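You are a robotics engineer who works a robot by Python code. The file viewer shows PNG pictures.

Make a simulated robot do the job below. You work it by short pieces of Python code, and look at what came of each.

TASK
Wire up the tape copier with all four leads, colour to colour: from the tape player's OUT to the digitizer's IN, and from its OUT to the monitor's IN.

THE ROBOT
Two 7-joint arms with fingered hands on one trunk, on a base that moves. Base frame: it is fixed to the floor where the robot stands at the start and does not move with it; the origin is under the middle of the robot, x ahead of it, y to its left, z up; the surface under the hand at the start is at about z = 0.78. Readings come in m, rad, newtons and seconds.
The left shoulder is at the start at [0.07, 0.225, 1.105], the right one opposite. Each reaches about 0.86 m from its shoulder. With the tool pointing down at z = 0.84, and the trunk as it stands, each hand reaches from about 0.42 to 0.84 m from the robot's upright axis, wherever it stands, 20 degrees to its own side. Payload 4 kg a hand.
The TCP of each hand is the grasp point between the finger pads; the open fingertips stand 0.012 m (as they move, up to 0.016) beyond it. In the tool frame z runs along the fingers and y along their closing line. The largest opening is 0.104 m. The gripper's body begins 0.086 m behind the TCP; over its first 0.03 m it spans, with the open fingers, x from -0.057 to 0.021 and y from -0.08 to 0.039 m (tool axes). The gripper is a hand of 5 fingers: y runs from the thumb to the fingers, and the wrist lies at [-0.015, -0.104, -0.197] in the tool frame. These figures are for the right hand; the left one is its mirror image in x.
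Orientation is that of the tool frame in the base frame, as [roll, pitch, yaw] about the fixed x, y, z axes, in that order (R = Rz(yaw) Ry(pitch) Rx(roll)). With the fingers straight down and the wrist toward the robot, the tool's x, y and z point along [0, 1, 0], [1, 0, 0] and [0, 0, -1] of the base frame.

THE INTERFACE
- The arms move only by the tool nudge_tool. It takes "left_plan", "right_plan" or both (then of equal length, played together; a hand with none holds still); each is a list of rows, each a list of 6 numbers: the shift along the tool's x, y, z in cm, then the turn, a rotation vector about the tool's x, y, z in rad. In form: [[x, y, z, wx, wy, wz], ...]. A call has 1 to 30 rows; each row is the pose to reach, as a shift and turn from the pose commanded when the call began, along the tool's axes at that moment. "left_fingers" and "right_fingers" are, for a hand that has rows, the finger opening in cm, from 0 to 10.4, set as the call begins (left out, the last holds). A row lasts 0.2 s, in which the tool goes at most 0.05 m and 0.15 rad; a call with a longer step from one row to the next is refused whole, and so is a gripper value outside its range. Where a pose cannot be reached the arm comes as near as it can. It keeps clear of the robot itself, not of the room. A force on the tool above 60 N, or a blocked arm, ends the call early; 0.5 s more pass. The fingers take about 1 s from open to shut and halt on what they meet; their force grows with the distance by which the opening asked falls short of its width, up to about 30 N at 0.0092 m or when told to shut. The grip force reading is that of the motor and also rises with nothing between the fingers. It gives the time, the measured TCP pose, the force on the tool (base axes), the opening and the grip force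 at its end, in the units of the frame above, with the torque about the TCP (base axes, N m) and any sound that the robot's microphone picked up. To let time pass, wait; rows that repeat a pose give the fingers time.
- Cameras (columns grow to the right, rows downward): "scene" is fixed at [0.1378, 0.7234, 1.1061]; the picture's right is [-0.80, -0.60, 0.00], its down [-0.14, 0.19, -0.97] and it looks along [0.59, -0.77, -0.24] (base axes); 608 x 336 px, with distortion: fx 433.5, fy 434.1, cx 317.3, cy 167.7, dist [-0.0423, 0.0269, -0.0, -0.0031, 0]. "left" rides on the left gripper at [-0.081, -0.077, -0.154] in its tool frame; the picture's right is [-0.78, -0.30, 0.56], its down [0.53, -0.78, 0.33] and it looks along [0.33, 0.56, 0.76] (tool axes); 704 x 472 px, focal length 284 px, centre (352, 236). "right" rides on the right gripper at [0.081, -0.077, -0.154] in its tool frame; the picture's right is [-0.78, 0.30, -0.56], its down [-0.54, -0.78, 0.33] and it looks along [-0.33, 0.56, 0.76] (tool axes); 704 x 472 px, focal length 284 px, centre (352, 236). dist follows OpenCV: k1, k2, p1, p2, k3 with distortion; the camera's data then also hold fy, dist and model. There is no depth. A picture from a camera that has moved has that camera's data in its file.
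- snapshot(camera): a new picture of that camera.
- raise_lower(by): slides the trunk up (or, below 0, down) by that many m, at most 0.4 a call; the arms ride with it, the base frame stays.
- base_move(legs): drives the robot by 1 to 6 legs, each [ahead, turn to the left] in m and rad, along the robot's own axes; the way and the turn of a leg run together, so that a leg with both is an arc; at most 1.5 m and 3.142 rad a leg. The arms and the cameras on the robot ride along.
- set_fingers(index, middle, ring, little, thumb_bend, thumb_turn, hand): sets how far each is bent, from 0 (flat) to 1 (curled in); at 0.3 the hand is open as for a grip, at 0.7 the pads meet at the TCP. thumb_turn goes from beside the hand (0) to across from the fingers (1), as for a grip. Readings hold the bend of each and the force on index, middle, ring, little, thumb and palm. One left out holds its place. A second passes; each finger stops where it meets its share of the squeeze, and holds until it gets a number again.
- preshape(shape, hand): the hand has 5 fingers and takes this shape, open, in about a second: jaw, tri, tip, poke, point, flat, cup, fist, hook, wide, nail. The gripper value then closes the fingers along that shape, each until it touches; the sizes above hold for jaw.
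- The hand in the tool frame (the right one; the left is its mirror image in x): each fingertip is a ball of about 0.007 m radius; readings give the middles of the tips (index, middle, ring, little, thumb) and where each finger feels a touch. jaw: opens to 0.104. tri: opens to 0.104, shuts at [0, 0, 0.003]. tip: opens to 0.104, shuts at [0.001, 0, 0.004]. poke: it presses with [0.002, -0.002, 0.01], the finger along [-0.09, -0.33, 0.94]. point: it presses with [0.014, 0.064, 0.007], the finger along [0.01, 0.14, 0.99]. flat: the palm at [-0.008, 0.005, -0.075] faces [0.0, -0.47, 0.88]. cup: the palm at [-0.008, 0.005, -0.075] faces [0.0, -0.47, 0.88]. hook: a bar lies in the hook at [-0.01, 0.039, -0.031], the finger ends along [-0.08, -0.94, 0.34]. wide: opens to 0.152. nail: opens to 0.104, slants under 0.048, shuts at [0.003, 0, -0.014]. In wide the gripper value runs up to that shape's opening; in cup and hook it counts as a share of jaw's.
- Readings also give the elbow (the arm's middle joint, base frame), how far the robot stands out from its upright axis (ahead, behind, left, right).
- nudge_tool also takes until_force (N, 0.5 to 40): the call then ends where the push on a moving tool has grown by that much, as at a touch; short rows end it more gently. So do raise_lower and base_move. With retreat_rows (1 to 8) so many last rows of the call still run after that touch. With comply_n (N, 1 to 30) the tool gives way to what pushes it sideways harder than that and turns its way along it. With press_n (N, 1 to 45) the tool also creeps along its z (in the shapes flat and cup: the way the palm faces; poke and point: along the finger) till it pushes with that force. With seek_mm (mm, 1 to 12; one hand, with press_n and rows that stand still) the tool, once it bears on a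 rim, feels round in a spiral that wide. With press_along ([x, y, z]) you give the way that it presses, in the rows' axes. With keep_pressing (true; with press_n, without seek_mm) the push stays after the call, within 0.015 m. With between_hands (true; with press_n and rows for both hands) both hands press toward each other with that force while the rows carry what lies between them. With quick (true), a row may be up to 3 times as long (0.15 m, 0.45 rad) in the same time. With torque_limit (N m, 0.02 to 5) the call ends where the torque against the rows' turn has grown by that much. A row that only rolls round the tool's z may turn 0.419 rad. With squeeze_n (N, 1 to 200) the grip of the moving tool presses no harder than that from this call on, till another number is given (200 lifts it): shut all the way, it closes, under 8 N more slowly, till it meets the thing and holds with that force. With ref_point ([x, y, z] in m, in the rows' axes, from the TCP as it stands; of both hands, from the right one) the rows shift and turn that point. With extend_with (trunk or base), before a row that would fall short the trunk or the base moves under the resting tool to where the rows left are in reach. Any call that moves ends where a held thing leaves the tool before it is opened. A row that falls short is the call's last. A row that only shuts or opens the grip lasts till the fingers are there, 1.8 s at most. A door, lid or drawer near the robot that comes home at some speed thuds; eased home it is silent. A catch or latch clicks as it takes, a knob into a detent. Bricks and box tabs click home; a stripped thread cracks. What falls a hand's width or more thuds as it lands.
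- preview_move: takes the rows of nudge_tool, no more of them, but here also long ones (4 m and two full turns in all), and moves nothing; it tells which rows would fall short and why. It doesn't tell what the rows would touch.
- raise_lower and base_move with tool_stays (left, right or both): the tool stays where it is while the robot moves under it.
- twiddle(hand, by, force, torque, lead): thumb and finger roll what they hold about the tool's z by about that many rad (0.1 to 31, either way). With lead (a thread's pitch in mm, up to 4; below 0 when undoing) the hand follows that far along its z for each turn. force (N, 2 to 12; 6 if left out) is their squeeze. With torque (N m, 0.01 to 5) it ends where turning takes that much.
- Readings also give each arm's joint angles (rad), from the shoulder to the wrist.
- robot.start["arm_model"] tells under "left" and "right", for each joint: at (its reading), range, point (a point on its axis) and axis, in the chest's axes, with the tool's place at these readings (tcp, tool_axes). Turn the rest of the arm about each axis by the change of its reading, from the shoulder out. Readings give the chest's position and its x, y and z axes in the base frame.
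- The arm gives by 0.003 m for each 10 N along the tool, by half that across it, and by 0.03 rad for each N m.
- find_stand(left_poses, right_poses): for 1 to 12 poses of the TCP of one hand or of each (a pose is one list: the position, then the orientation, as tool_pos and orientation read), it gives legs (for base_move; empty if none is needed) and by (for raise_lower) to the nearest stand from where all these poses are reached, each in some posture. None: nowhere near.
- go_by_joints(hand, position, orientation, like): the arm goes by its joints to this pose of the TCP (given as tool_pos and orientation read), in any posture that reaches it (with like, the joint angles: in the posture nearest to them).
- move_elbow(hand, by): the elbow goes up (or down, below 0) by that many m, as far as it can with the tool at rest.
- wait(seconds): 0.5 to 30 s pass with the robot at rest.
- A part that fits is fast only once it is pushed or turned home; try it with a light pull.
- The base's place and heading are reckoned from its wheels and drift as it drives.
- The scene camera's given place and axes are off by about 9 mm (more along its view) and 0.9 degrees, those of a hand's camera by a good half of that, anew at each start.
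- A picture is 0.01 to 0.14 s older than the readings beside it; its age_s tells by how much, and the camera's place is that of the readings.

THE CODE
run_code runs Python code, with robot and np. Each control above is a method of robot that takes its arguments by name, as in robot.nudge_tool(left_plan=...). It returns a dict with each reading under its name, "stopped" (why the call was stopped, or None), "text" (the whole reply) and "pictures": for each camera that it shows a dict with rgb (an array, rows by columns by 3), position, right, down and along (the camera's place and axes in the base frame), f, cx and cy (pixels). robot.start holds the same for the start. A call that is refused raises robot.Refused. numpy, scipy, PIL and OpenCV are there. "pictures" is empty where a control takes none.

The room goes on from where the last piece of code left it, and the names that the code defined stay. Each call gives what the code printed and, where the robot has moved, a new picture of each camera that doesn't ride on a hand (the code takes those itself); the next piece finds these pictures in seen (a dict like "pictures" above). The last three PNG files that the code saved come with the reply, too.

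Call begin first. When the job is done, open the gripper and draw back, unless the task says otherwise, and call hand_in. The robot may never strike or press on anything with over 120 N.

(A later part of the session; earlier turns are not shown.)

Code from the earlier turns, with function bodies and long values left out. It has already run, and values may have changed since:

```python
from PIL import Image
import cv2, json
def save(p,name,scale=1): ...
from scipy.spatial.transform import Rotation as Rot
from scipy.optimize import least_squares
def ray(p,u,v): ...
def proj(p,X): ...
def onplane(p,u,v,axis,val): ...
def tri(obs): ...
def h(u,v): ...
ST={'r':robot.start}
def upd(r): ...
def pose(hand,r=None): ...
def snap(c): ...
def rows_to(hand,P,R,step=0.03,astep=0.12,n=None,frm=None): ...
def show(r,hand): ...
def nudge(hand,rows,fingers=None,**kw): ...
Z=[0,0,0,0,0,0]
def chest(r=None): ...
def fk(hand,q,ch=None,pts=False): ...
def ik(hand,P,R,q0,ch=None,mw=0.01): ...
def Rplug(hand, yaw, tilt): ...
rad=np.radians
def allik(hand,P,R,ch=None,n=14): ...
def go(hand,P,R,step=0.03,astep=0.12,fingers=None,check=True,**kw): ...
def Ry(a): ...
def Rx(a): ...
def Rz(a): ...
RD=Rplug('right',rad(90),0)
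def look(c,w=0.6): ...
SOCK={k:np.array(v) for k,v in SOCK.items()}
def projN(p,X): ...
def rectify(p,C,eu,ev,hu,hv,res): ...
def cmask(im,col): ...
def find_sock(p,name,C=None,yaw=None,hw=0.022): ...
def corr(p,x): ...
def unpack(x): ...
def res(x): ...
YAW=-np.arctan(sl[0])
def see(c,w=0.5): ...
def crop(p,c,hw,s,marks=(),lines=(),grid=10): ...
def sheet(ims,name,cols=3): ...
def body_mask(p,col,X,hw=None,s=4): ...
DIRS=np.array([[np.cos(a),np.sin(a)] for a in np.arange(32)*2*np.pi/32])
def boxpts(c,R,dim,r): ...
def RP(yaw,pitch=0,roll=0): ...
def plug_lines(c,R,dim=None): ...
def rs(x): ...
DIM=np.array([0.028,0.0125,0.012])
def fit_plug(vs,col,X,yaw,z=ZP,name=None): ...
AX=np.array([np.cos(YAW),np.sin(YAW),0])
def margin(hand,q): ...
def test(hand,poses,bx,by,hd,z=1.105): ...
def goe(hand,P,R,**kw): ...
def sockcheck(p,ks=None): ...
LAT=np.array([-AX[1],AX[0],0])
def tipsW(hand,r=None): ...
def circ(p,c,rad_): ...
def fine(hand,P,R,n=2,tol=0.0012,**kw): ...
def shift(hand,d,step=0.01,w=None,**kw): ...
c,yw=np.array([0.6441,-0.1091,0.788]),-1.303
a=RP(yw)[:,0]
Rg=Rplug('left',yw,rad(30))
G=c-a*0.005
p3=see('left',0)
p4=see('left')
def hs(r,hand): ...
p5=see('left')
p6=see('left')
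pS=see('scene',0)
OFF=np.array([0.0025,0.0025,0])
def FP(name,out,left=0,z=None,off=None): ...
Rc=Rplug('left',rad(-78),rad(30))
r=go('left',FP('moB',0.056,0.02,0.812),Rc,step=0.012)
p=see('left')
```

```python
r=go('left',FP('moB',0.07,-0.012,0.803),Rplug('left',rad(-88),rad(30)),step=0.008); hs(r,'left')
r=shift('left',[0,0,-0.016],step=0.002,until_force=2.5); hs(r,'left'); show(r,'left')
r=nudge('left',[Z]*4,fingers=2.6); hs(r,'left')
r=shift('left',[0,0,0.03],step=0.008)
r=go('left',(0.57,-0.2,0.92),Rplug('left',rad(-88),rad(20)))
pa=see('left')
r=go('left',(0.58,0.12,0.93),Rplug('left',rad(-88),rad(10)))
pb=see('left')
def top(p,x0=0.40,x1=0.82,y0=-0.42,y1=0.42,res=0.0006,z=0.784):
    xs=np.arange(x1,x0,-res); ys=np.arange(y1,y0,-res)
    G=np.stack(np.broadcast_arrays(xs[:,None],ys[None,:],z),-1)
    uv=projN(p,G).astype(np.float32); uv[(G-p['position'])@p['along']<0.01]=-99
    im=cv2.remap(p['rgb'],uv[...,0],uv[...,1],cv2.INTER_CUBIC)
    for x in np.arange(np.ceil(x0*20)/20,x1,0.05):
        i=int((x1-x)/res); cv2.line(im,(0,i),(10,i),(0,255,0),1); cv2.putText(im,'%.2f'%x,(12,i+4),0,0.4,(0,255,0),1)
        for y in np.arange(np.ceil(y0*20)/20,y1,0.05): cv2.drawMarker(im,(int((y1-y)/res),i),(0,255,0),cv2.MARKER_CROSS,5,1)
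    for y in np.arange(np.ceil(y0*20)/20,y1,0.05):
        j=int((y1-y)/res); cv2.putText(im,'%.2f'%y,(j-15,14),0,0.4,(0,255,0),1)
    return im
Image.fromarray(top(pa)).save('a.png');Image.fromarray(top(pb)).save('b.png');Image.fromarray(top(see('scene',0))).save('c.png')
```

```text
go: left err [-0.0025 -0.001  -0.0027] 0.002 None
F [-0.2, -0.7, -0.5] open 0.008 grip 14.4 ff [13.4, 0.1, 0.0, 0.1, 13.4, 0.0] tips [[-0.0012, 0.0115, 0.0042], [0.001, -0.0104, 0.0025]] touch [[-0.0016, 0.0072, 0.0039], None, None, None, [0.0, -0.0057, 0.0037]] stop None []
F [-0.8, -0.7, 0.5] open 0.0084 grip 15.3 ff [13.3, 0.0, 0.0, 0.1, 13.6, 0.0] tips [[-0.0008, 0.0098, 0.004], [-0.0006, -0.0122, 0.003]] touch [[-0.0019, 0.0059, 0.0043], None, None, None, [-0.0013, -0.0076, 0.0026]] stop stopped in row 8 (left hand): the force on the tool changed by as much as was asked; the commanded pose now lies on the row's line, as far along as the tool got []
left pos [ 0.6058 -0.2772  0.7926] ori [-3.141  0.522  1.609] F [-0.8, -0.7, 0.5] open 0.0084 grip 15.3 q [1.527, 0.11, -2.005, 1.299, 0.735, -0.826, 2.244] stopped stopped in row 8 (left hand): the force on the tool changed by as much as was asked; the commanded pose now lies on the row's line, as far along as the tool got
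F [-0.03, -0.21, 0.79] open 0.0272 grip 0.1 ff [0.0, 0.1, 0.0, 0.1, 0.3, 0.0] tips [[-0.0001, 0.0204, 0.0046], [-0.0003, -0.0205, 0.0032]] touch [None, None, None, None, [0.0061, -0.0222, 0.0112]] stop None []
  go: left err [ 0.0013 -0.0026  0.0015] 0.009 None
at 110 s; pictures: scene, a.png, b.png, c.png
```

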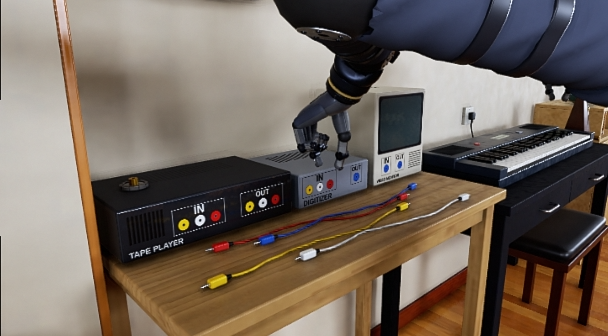

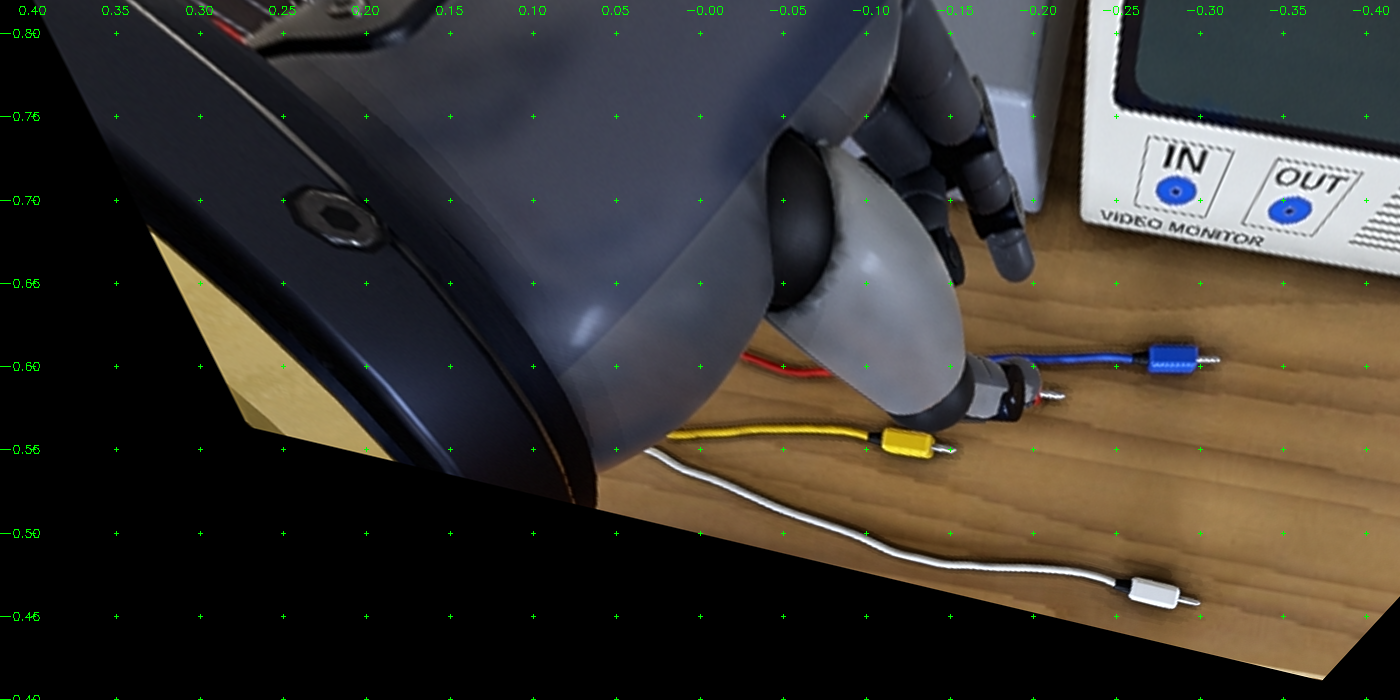

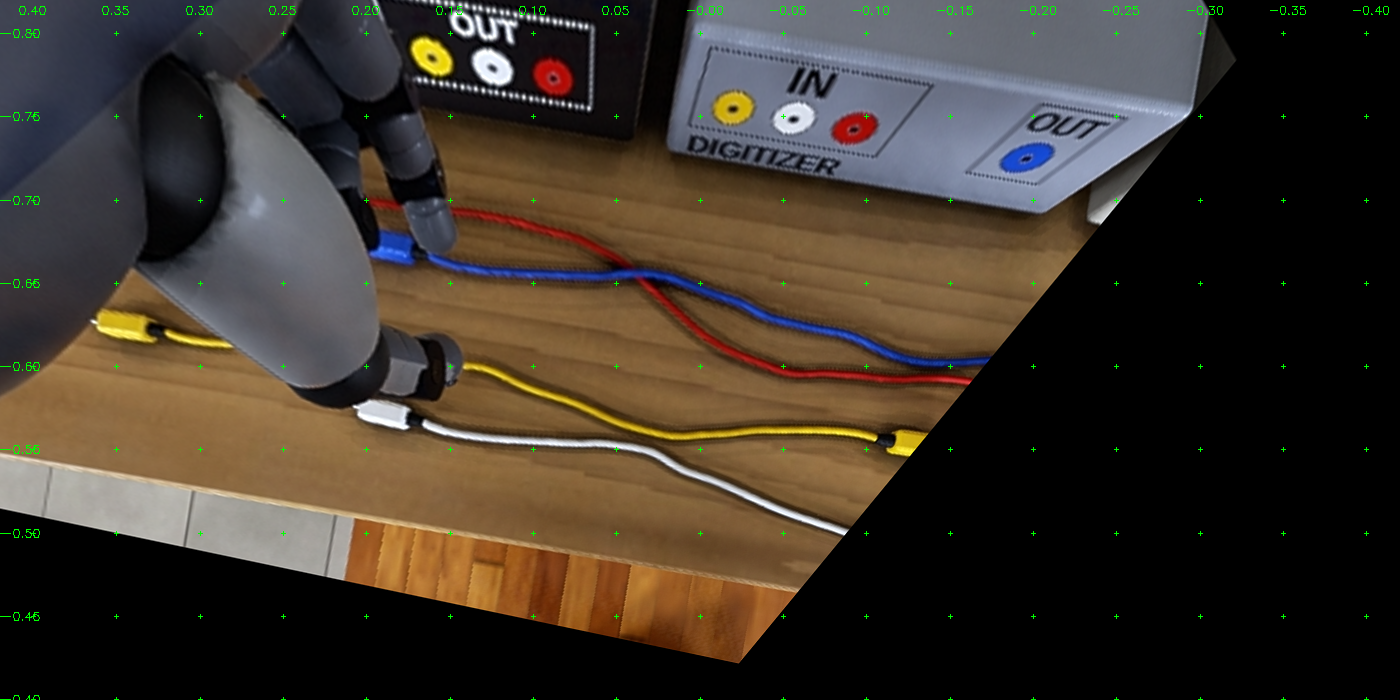

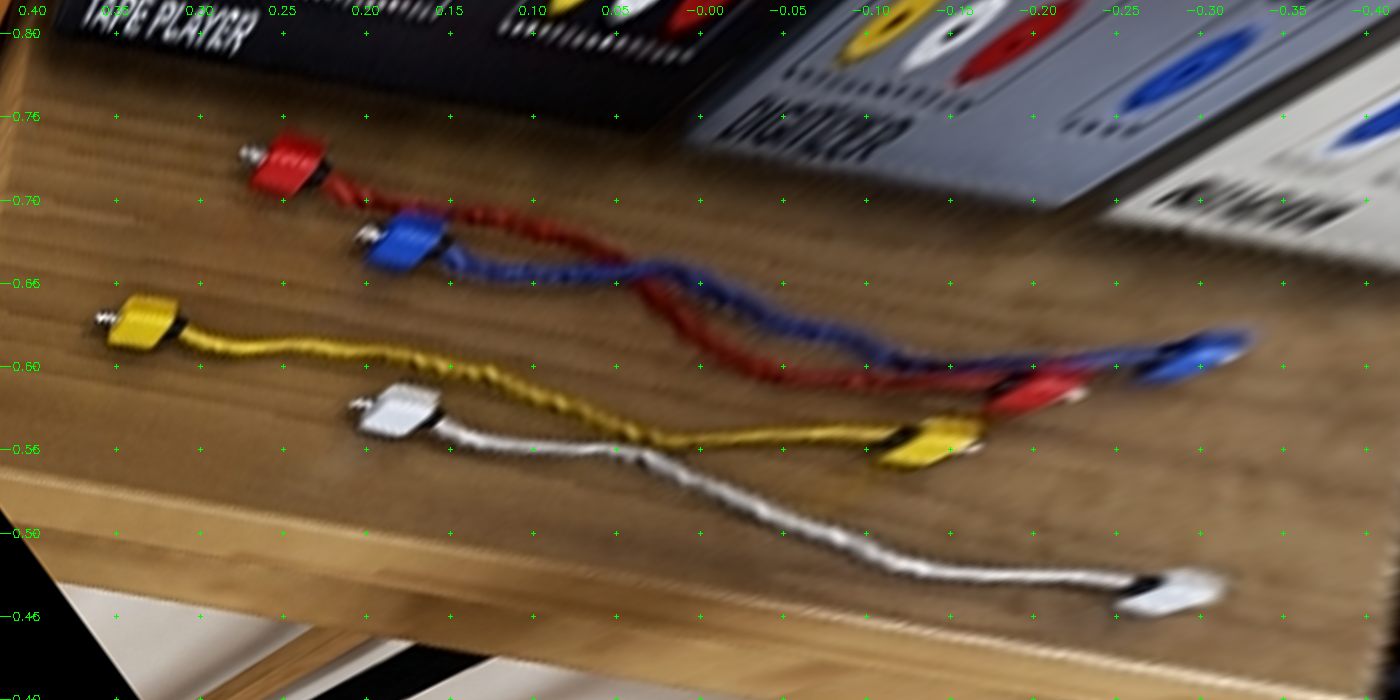

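```python
def body(P,R=None):
    x,y,hd=ST['r']['robot x, y, heading']; M=Rot.from_euler('z',hd).as_matrix()
    return (M@np.array(P)+[x,y,0]),(M@R if R is not None else None)
P,R=body((0.45,0.2,1.06),RD)
r=go('left',P,R)
r=upd(robot.move_elbow(hand='left',by=-0.25)); print(r['left_elbow'],r['stands out']); show(r,'left')
P,R=body((0.45,-0.22,1.06),RD)
r=go('right',P,R)
r=upd(robot.move_elbow(hand='right',by=-0.2)); print(r['right_elbow'],r['stands out']); show(r,'right')
```

```text
go: left err [-0.0034  0.0003  0.0015] 0.01 None
[0.4255, 0.3483, 1.0734] [0.496, 0.27, 0.537, 0.622]
left pos [0.4894 0.0546 1.0616] ori [ 3.136 -0.002  1.259] F [-0.2, 0.8, -0.3] open 0.0272 grip 0.1 q [1.353, 0.829, -0.714, 2.244, 1.199, -1.998, 1.082] stopped None
[0.1352, -0.5352, 1.0606] [0.496, 0.27, 0.535, 0.545]
right pos [ 0.3654 -0.3448  1.0583] ori [ 3.141 -0.002  1.259] F [0.9, -0.2, 0.0] open 0.0158 grip 0.1 q [1.297, 0.862, -0.654, 2.239, -1.95, 1.993, -2.108] stopped None
at 118 s; pictures: scene
```

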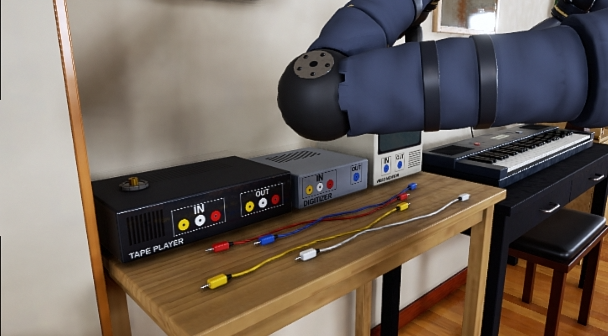

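```python
def drive_to(x,y,hd,rev=False):
    x0,y0,h0=ST['r']['robot x, y, heading']
    d=np.hypot(x-x0,y-y0); a=np.arctan2(y-y0,x-x0)
    if rev: a+=np.pi; d=-d
    w=lambda t:float((t+np.pi)%(2*np.pi)-np.pi)
    r=upd(robot.base_move(legs=[[0,w(a-h0)],[float(d),0],[0,w(rad(hd)-a)]])); print(r['robot x, y, heading'],r['stopped']); return r
r=drive_to(0.09,0.27,-3)
pl=see('left'); pr=see('right',0)
save(pl,'a.png',1.5); save(pr,'b.png',1.5)
show(r,'left'); show(r,'right')
```

```text
[0.0882, 0.2759, 0.005] None
left pos [0.535  0.4833 1.0619] ori [ 3.134 -0.004  1.572] F [0.3, -0.2, -0.8] open 0.0272 grip 0.1 q [1.339, 0.824, -0.696, 2.244, 1.197, -2.005, 1.07] stopped None
right pos [0.5409 0.0638 1.0589] ori [-3.141 -0.001  1.578] F [0.6, -0.7, 0.1] open 0.0158 grip 0.1 q [1.299, 0.866, -0.658, 2.241, -1.948, 1.99, -2.108] stopped None
at 127 s; pictures: scene, a.png, b.png
```

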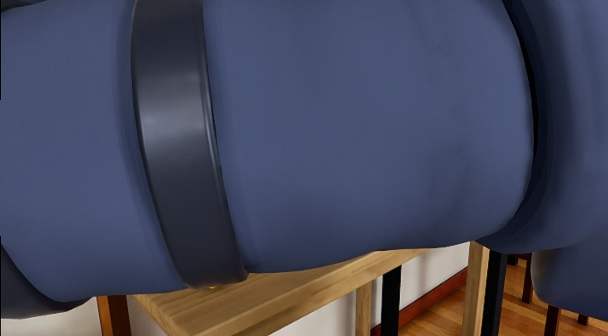

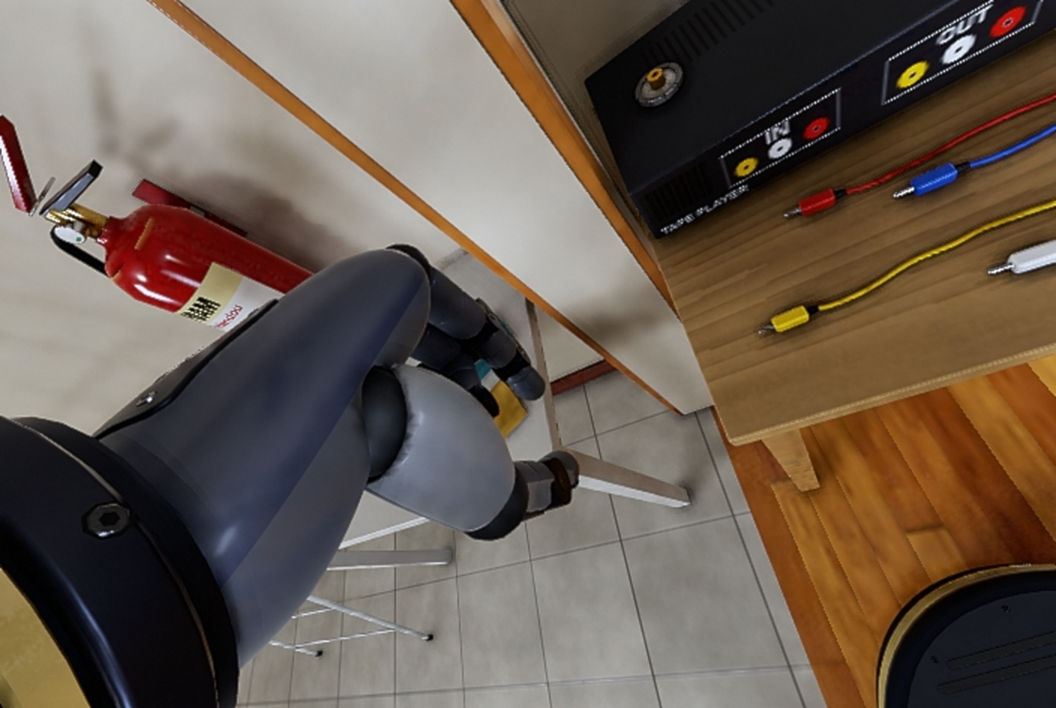

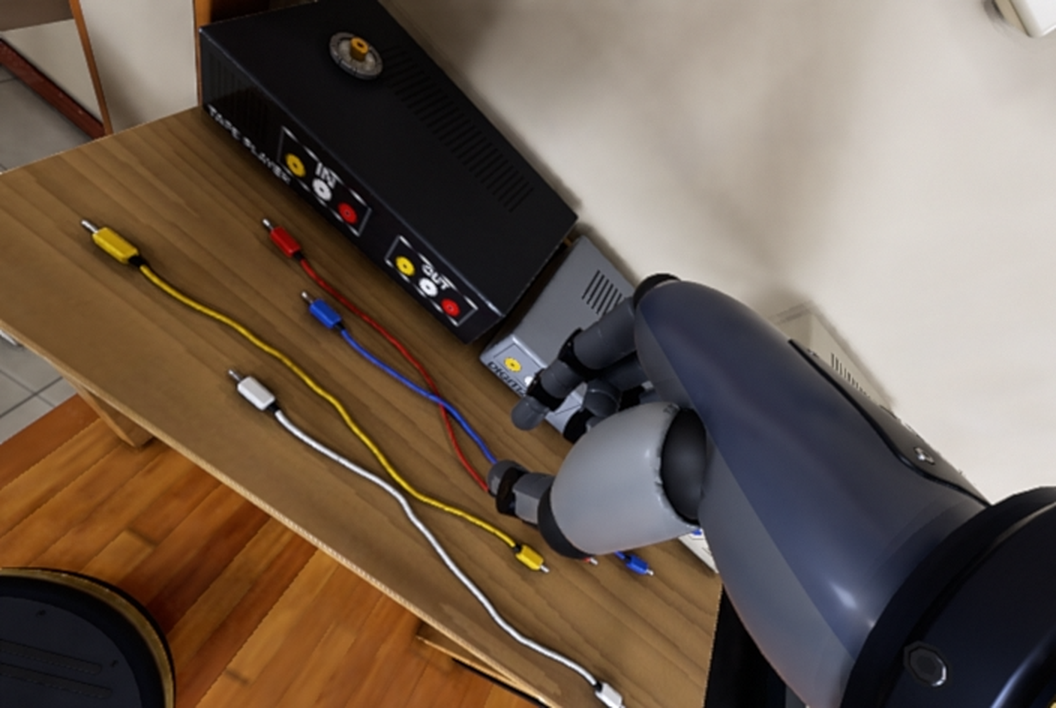

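```python
SOCK0={k:v.copy() for k,v in SOCK.items()}; YAW0=YAW
r=go('left',(0.52,0.56,1.25),RD,check='warn')
r=upd(robot.move_elbow(hand='left',by=0.15)); print(r['left_elbow'])
r=upd(robot.move_elbow(hand='right',by=0.1)); print(r['right_elbow'])
def reloc(vs,hw=0.028,ks=None):
    global YAW,AX,LAT,OFF
    for it in range(2):
        ob=[(p,k,b[0]) for p in vs for k in (ks or SOCK) for b in [find_sock(p,k,hw=hw)] if b]
        c0=np.mean([SOCK0[k] for _,k,_ in ob],0)
        def T(x,k): return c0+Rot.from_euler('z',x[3]).apply(SOCK0[k]-c0)+x[:3]
        s=least_squares(lambda x:np.r_[np.concatenate([projN(p,T(x,k))-uv for p,k,uv in ob]),x[2]/0.002,x[3]/0.05],np.zeros(4),loss='soft_l1',x_scale=[.001,.001,.001,.01])
        for k in SOCK: SOCK[k]=T(s.x,k)
        YAW=YAW0+s.x[3]; AX=np.array([np.cos(YAW),np.sin(YAW),0]); LAT=np.array([-AX[1],AX[0],0]); OFF=np.zeros(3)
    print('reloc',s.x,'n',len(ob),'rms',np.sqrt(np.mean(s.fun**2)).round(2),'yaw',np.degrees(YAW).round(2))
vs=[]
for P,R in [((0.60,0.0,0.92),RD),((0.62,-0.06,0.86),Ry(-15)@Rplug('right',rad(75),rad(0))),((0.63,0.06,0.86),Rplug('right',rad(60),rad(20)))]:
    r=go('right',P,R,fingers=2.6); vs.append(see('right')); show(ST['r'],'right')
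reloc(vs)
for p in vs: sockcheck(p); print()
save(vs[-1],'a.png',1.5)
```

```text
[0.2107, 0.7596, 1.3109]
[0.3306, -0.226, 1.1592]
right pos [0.601  0.0004 0.9208] ori [-3.138 -0.002  1.57 ] F [0.0, 0.3, -0.3] open 0.0255 grip 0.1 q [1.52, 1.223, -1.484, 2.131, -2.093, 1.234, -2.142] stopped None
right pos [ 0.6196 -0.0603  0.8595] ori [ 2.888 -0.065  1.32 ] F [-0.5, -0.7, -1.5] open 0.0255 grip 0.2 q [1.281, 1.346, -1.557, 2.169, -2.683, 1.052, -1.67] stopped None
right pos [0.6314 0.0608 0.8601] ori [ 3.141 -0.352  1.05 ] F [0.3, 0.0, -1.4] open 0.0255 grip 0.0 q [1.292, 1.056, -1.484, 2.129, -2.466, 1.269, -1.285] stopped None
reloc [ 0.0051  0.0004 -0.0008 -0.0038] n 15 rms 0.28 yaw -10.34
tpY D 21.8 offset mm (left,up) 0.3 -0.7
tpW D 19.7 offset mm (left,up) 0.2 -0.6
tpR D 23.2 offset mm (left,up) 0.1 -0.7
dgY D 18.6 offset mm (left,up) -0.2 -0.5
dgW D 18.9 offset mm (left,up) 0.5 -0.4

tpY D 20.9 offset mm (left,up) -0.1 0.3
tpW D 19.6 offset mm (left,up) -0.1 0.2
tpR D 21.8 offset mm (left,up) -0.2 0.1
dgY D 19.7 offset mm (left,up) -0.3 0.2
dgW D 19.6 offset mm (left,up) -0.3 -0.1
dgR D 19.9 offset mm (left,up) -0.4 0.1

tpY D 21.1 offset mm (left,up) 0.0 0.1
tpW D 19.4 offset mm (left,up) 0.2 0.2
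tpR D 22.0 offset mm (left,up) 0.3 -0.0
dgY D 18.8 offset mm (left,up) 0.8 0.3
at 139 s; pictures: scene, a.png
```

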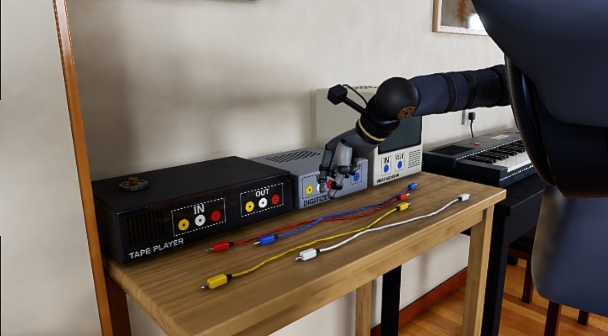

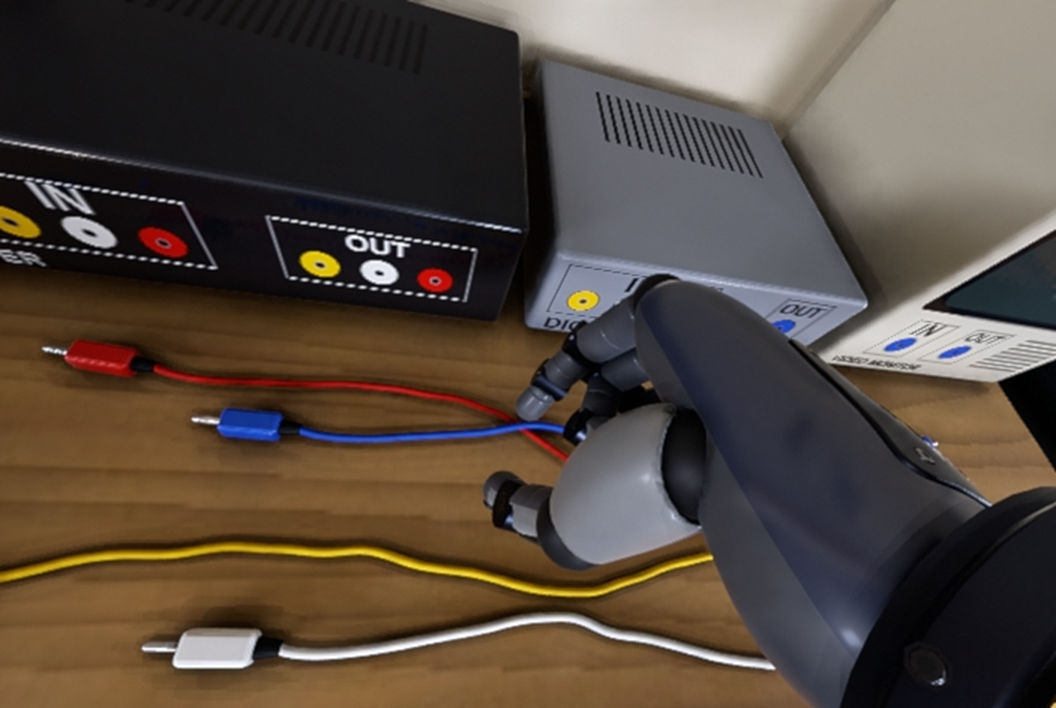

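```python
ZP=0.7868
def fit_plug3(vs,col,X,yaw):
    X=np.array(X); ms=[body_mask(p,col,X) for p in vs]
    def rs(x):
        P=boxpts(x[:3],RP(x[3]),DIM,0.002)
        return np.concatenate([(projN(p,P)@DIRS.T).max(0)-(m@DIRS.T).max(0) for p,m in zip(vs,ms)])
    s=least_squares(rs,np.r_[X,yaw],loss='soft_l1',f_scale=.5,x_scale=[.001,.001,.001,.03])
    return s.x[:3],s.x[3],float(np.std(s.fun))
def hover(hand,col,c,yw,tilt=30,op=2.4,back=0.004):
    c=np.array([c[0],c[1],ZP]); a=RP(yw)[:,0]
    go(hand,c-a*0.025+[0,0,0.06],Rplug(hand,yw,rad(tilt)),fingers=op)
    p1=see(hand); c,yw,e=fit_plug([p1],col,c,yw,z=ZP); print('fit',c,np.degrees(yw).round(1),round(e,2))
    a=RP(yw)[:,0]; R=Rplug(hand,yw,rad(tilt)); G=c-a*(back+0.002)
    go(hand,G+[0,0,0.024],R,step=0.012); upd(robot.wait(seconds=.5)); print('fine',fine(hand,G+[0,0,0.022],R))
    p2=see(hand,0)
    sheet([crop(p,projN(p,c),60,5,lines=plug_lines(c,RP(yw))) for p in (p1,p2)],'a.png',2)
    show(ST['r'],hand); print('elbow',ST['r'][hand+'_elbow'])
    return c,yw,p1,p2
c,yw,p1,p2=hover('right','B',(0.675,0.183),rad(75))
print(fit_plug3([vs[0],vs[2],p1],'B',c,yw))
```

```text
fit [0.6782 0.1811 0.7868] 78.7 0.82
fine [-0.0013 -0.0002  0.0002]
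right pos [0.6758 0.175  0.809 ] ori [-3.14  -0.527  1.378] F [-0.2, 0.3, 0.7] open 0.0248 grip 0.0 q [1.199, 0.82, -1.524, 1.854, -2.513, 0.848, -1.422] stopped None
elbow [0.3834, -0.1731, 1.0229]
(array([0.6783, 0.1815, 0.7872]), np.float64(1.3676879546813994), 0.6981759842155767)
at 144 s; pictures: scene, a.png
```

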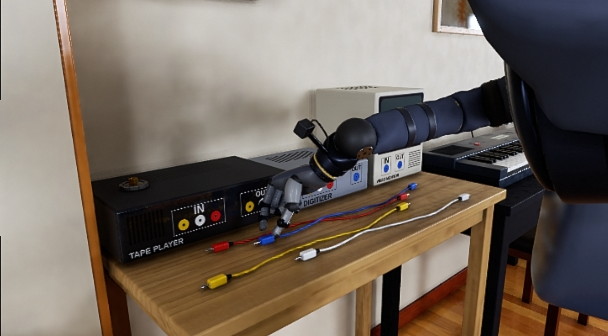

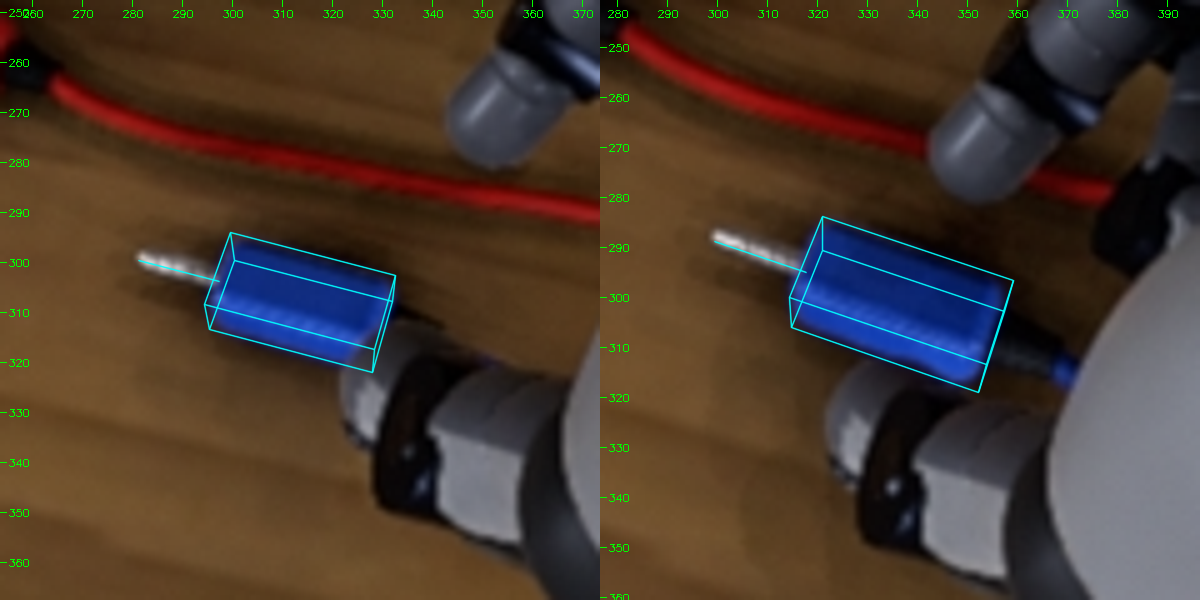

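```python
def down(hand):
    r=shift(hand,[0,0,-0.012],step=0.004)
    r=shift(hand,[0,0,-0.012],step=0.0012,until_force=2.5); upd(robot.wait(seconds=.5)); r=ST['r']
    print('z',r[hand+'_tool_pos'],'touch',r.get(hand+'_touch'),'ff',r[hand+'_finger forces'],'F',r.get(hand+'_mean force'))
def grab(hand,sq=15,lift=0.025):
    shift(hand,[0,0,0.0004])
    r=nudge(hand,[Z]*5,fingers=0,squeeze_n=sq); hs(r,hand)
    pa=see(hand); GP=pose(hand)
    r=shift(hand,[0,0,lift],step=0.005); hs(r,hand)
    pb=see(hand)
    return pa,pb
CC={'left':(365,280),'right':(340,295)}
down('right'); p3=see('right',0)
pa,pb=grab('right')
sheet([crop(p,CC['right'],55,4) for p in (p3,pa,pb)],'a.png',3)
```

```text
z [0.6752, 0.1751, 0.7918] touch [None, None, None, None, [-0.006, -0.0227, 0.0111]] ff [0.0, 0.0, 0.0, 0.1, 0.4, 0.0] F [0.29, -0.38, 0.65]
F [0.15, -0.07, 0.64] open 0.006 grip 14.9 ff [15.2, 0.1, 0.0, 0.1, 17.8, 0.0] tips [[0.0022, 0.0104, 0.0038], [-0.0073, -0.0084, 0.0011]] touch [[-0.0002, 0.0068, 0.0035], None, None, None, [-0.0071, -0.0056, 0.0027]] stop None []
F [-0.1, 0.3, -0.2] open 0.0055 grip 14.8 ff [16.5, 0.0, 0.1, 0.1, 16.5, 0.0] tips [[0.0021, 0.0074, 0.003], [-0.0127, -0.0076, -0.0002]] touch [[-0.0008, 0.0042, 0.003], None, None, None, [-0.009, -0.0054, 0.0005]] stop None []
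at 153 s; pictures: scene, a.png
```

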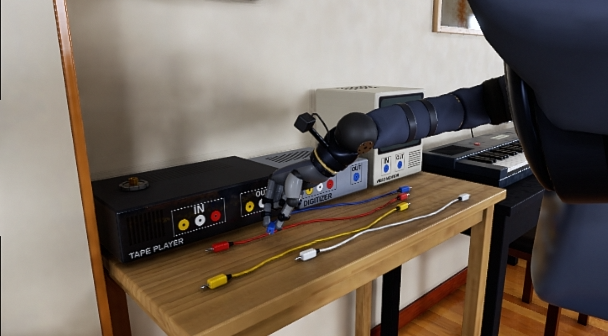

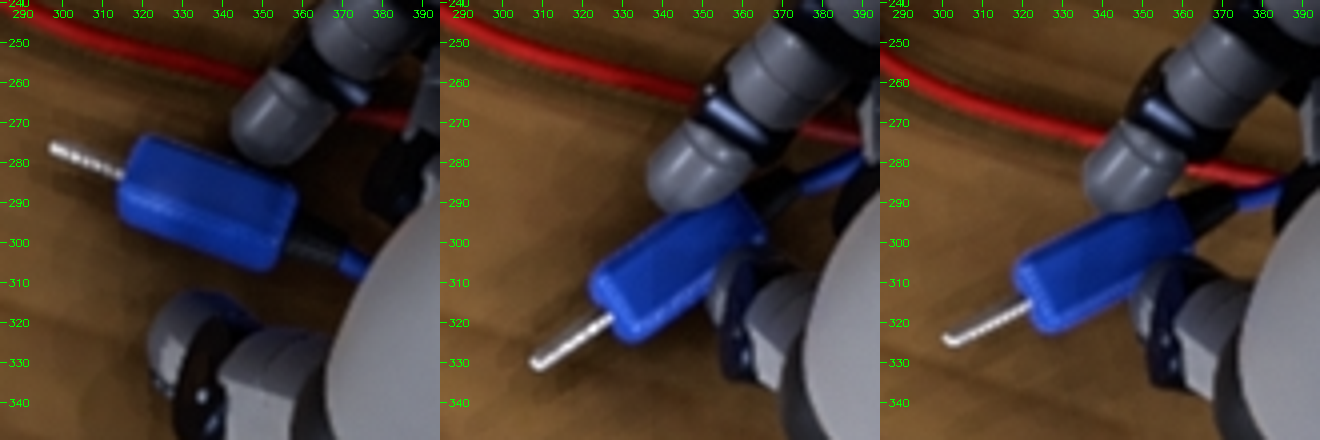

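```python
r=nudge('right',[Z]*5,squeeze_n=6); hs(r,'right')
p=see('right'); save(p,'b.png',1.5); hs(ST['r'],'right')
pS=see('scene',0); Image.fromarray(top(pS)).save('c.png')
```

```text
F [0.2, -0.07, -0.17] open 0.0069 grip 6.0 ff [7.5, 0.0, 0.1, 0.0, 7.4, 0.1] tips [[0.0019, 0.0101, 0.004], [-0.009, -0.01, 0.0018]] touch [[-0.0003, 0.0063, 0.0042], None, None, None, [-0.0068, -0.0053, 0.0014]] stop None []
F [0.33, -0.04, 0.12] open 0.008 grip 6.1 ff [7.2, 0.1, 0.0, 0.0, 7.2, 0.0] tips [[0.0019, 0.0101, 0.004], [-0.009, -0.01, 0.0018]] touch [[0.0006, 0.0056, 0.0045], None, None, None, [-0.0062, -0.0054, 0.0015]] stop None []
at 155 s; pictures: scene, b.png, c.png
```

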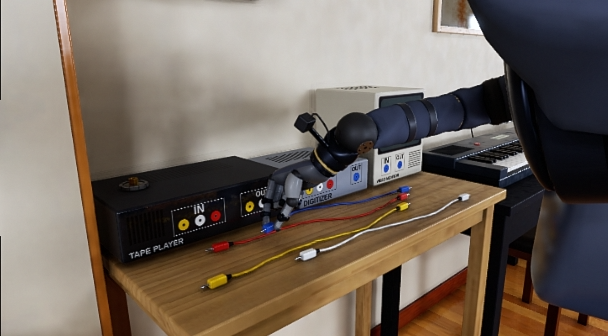

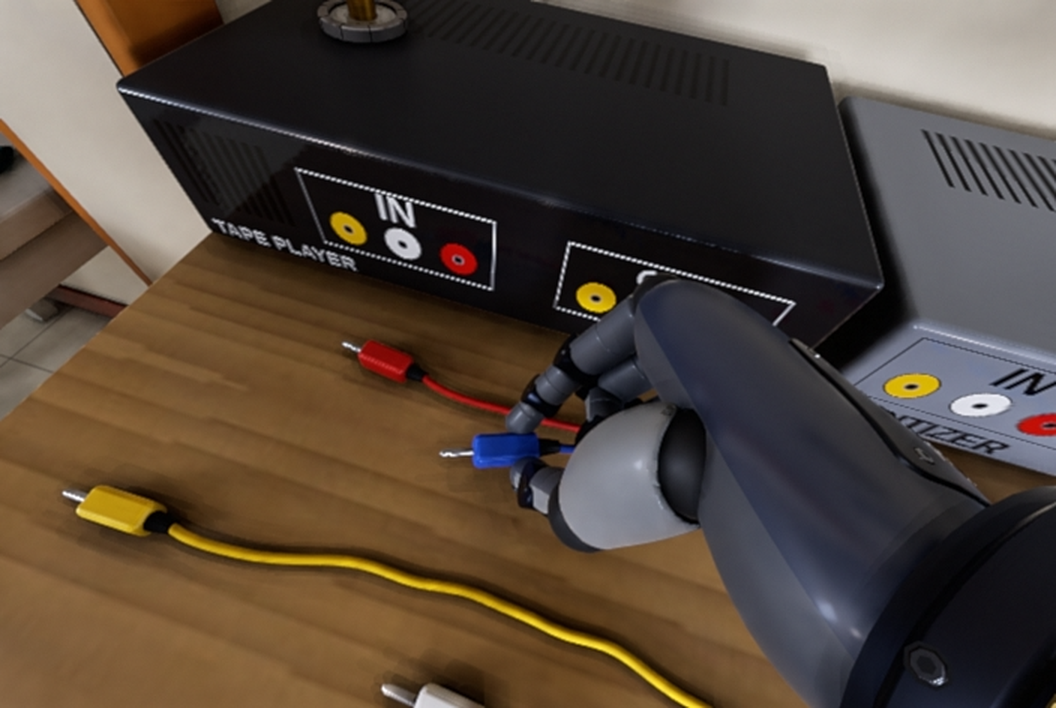

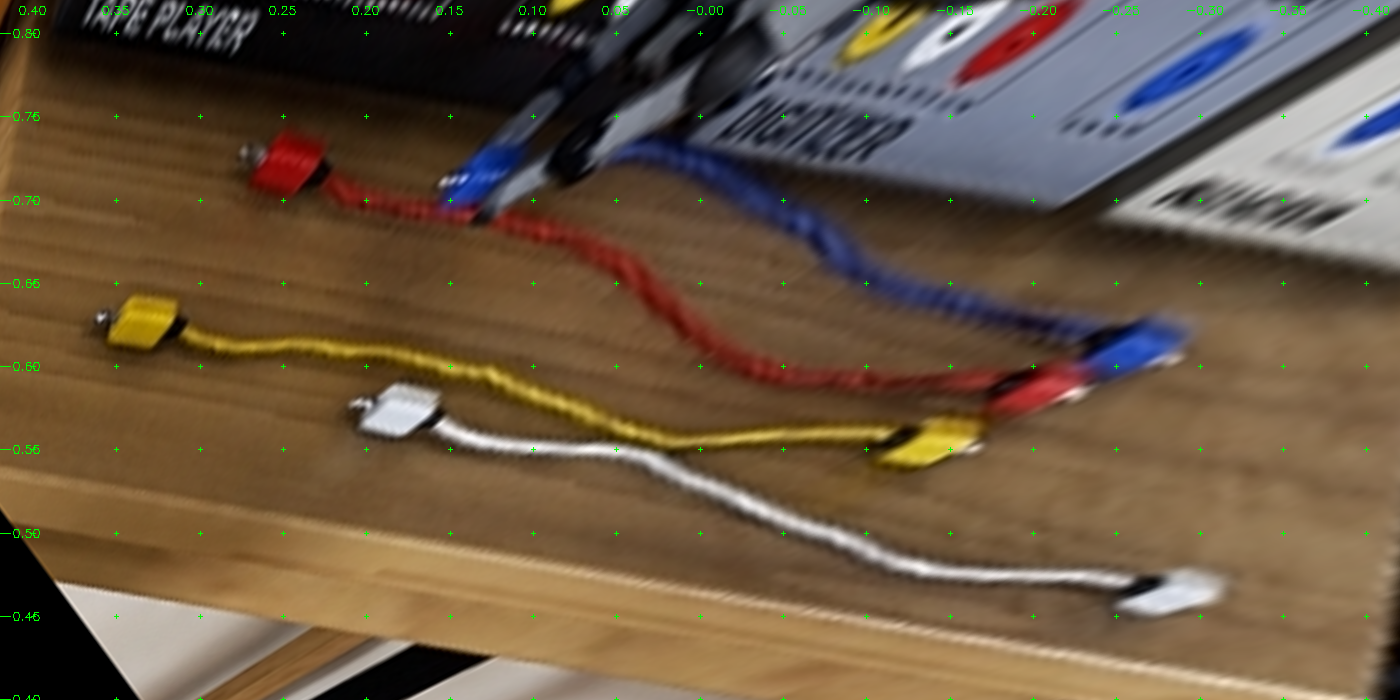

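```python
Rb=Rplug('right',rad(55),rad(28))
r=go('right',FP('tpY',0.065,0.025,0.817),Rb,step=0.006,astep=0.05); hs(r,'right')
r=go('right',FP('tpY',0.043,0.02,0.812),Rb,step=0.004,astep=0.05,until_force=3); hs(r,'right')
p=see('right'); save(p,'a.png',1.5)
Image.fromarray(top(see('scene',0))).save('c.png')
```

```text
F [1.4, 0.5, 0.2] open 0.006 grip 6.6 ff [6.4, 0.0, 0.1, 0.1, 6.4, 0.0] tips [[0.0019, 0.0101, 0.004], [-0.0077, -0.0107, 0.0013]] touch [[-0.0001, 0.0051, 0.0039], None, None, None, [-0.006, -0.0048, 0.0012]] stop None []
F [0.3, -0.7, 0.3] open 0.0059 grip 5.8 ff [6.5, 0.0, 0.1, 0.0, 6.5, 0.0] tips [[0.0019, 0.0101, 0.004], [-0.0077, -0.0107, 0.0013]] touch [[-0.0009, 0.0054, 0.0045], None, None, None, [-0.0055, -0.0057, 0.0018]] stop None []
at 159 s; pictures: scene, a.png, c.png
```

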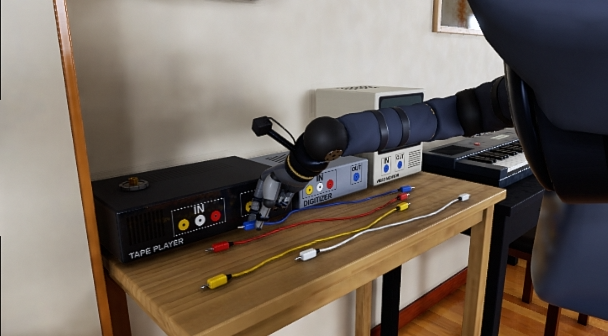

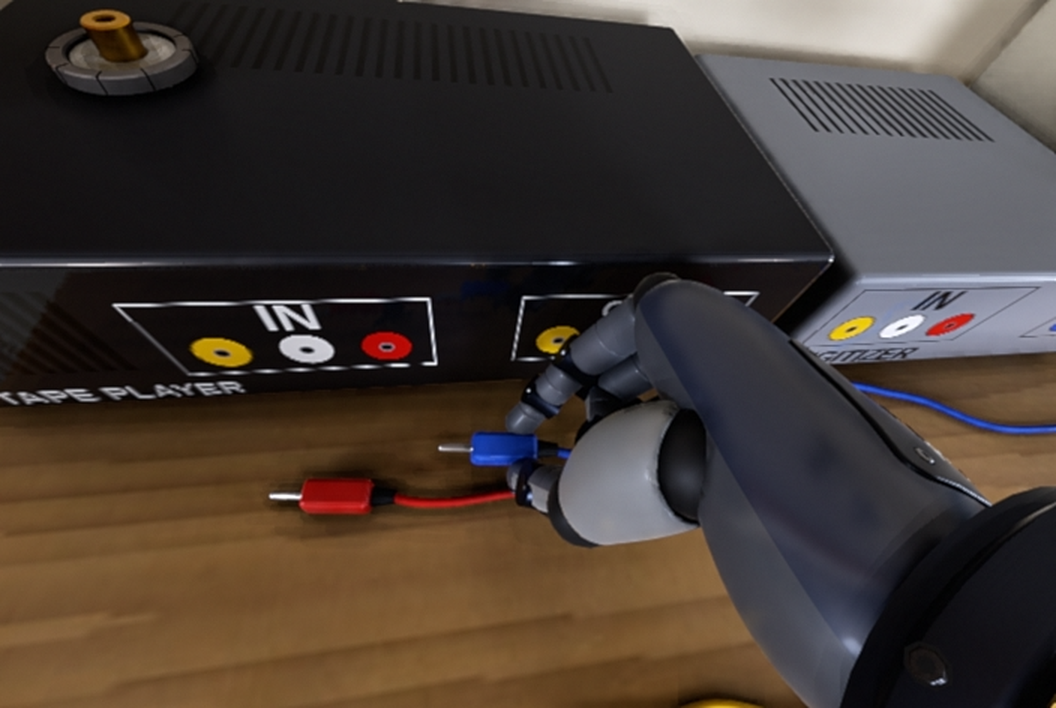

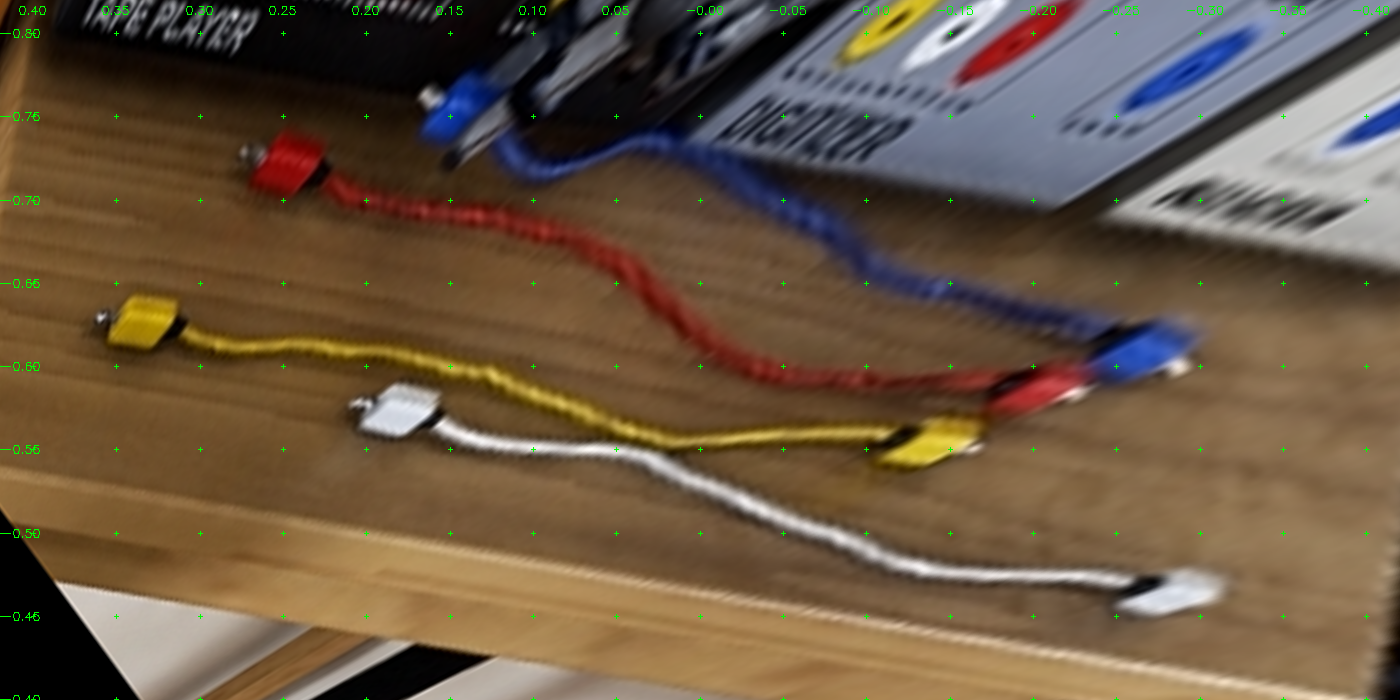

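```python
r=go('right',FP('tpY',0.039,-0.002,0.803),Rb,step=0.003,astep=0.05,until_force=3)
r=shift('right',[0,0,-0.012],step=0.0012,until_force=2.5); hs(r,'right'); print(r['right_tool_pos'])
r=nudge('right',[Z]*4,fingers=2.0); hs(r,'right')
r=shift('right',[0,0,0.025],step=0.005)
r=shift('right',-AX*0.06+[0,0,0.04],step=0.015)
p=see('right'); save(p,'b.png',1.5)
r=upd(robot.preshape(shape='tri',hand='right'))
c,yw,p1,p2=hover('right','W',(0.579,0.185),rad(77),tilt=12,op=2.4,back=0.0)
print(ST['r']['right_fingertips'])
```

```text
F [-0.3, -0.1, -0.1] open 0.0082 grip 5.9 ff [7.0, 0.0, 0.0, 0.0, 7.0, 0.0] tips [[0.0011, 0.0106, 0.0038], [-0.0035, -0.0125, 0.0032]] touch [[0.0014, 0.0055, 0.0041], None, None, None, [-0.0027, -0.0072, 0.0028]] stop stopped in row 9 (right hand): the force on the tool changed by as much as was asked; the commanded pose now lies on the row's line, as far along as the tool got []
[0.7184, 0.1498, 0.797]
F [0.1, -0.11, -0.24] open 0.0191 grip 0.1 ff [0.0, 0.0, 0.0, 0.0, 0.0, 0.0] tips [[-0.0001, 0.0172, 0.0037], [-0.0004, -0.0177, 0.003]] touch None stop None []
fit [0.5795 0.1868 0.7868] 76.1 0.31
  go: right err [ 0.0027  0.0012 -0.0011] 0.011 None
fine [-0.0004 -0.0012 -0.0015]
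right pos [0.5786 0.1837 0.8073] ori [ 3.141 -0.211  1.323] F [0.4, 0.6, -0.7] open 0.0254 grip 0.0 q [1.218, 0.728, -1.566, 2.152, -2.59, 1.44, -1.316] stopped None
elbow [0.4051, -0.15, 1.0172]
[[0.0091, 0.0189, 0.0034], [-0.0088, 0.0192, 0.0037], [-0.0245, -0.0073, -0.0551], [-0.035, -0.0079, -0.0618], [-0.0001, -0.0197, 0.003]]
at 176 s; pictures: scene, b.png, a.png
```

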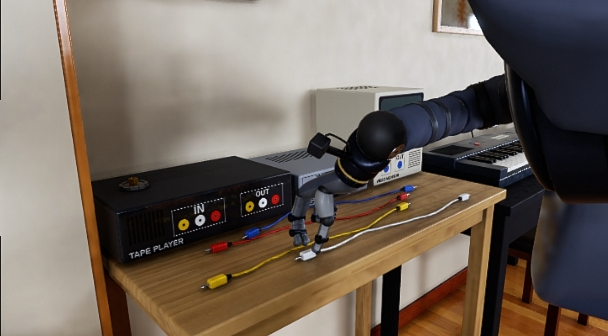

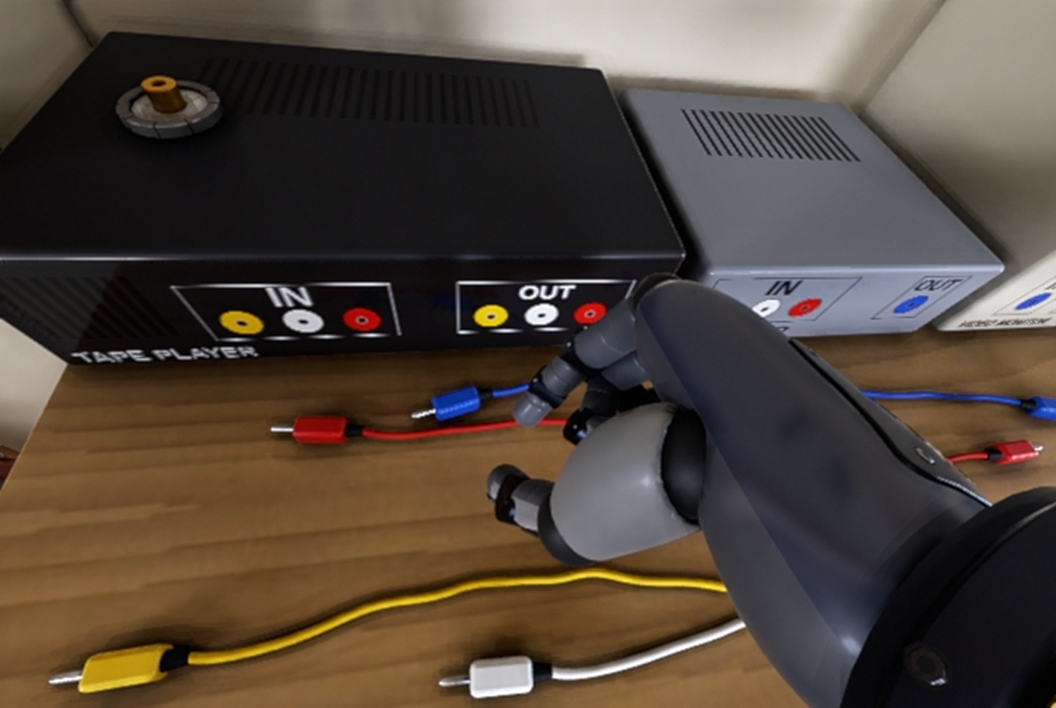

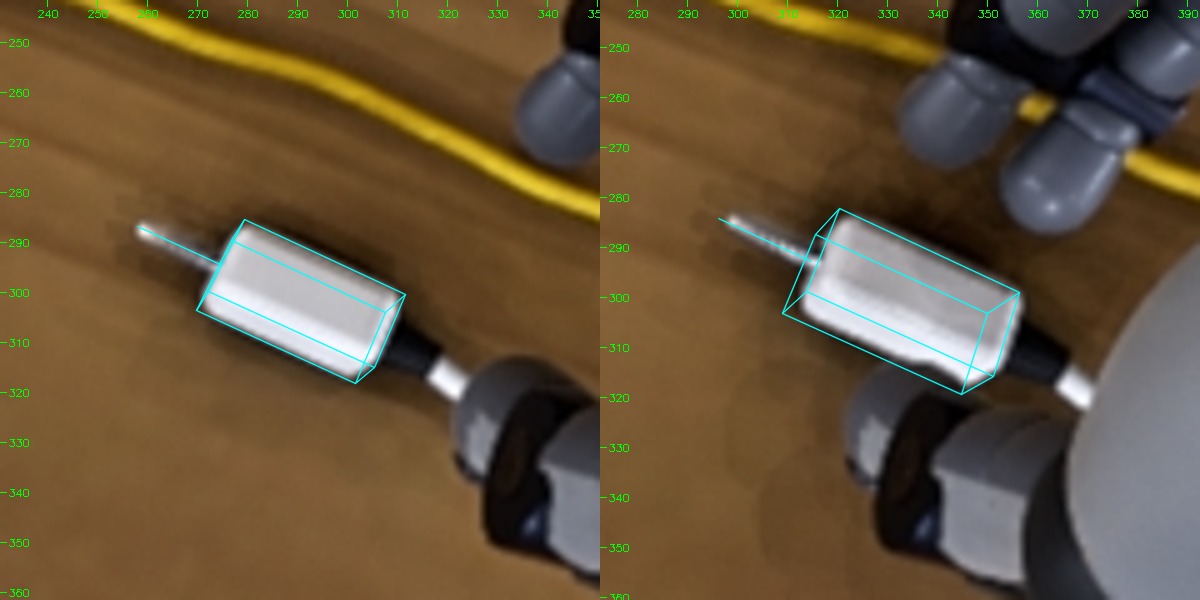

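```python
down('right'); p3=see('right',0)
T=tipsW('right'); print(T[[0,1,4]],(T[[0,1,4]]-c)@RP(yw))
Image.fromarray(crop(p3,CC['right'],50,9,lines=circ(p3,T[0],.007)+circ(p3,T[1],.007)+circ(p3,T[4],.007)+plug_lines(c,RP(yw)))).save('a.png')
pS=see('scene',0); Image.fromarray(crop(pS,projN(pS,pose('right')[0]),40,10)).save('b.png')
```

```text
z [0.5777, 0.1841, 0.7935] touch [None, [-0.013, 0.0166, 0.0117], None, None, None] ff [0.0, 1.9, 0.1, 0.1, 0.0, 0.1] F [-0.18, -0.05, 1.65]
[[0.5984 0.1888 0.7921]
 [0.5944 0.1718 0.7881]
 [0.5587 0.1894 0.7905]] [[ 0.0064 -0.0178  0.0053]
 [-0.011  -0.0181  0.0013]
 [-0.0025  0.0208  0.0037]]
at 179 s; pictures: scene, a.png, b.png
```

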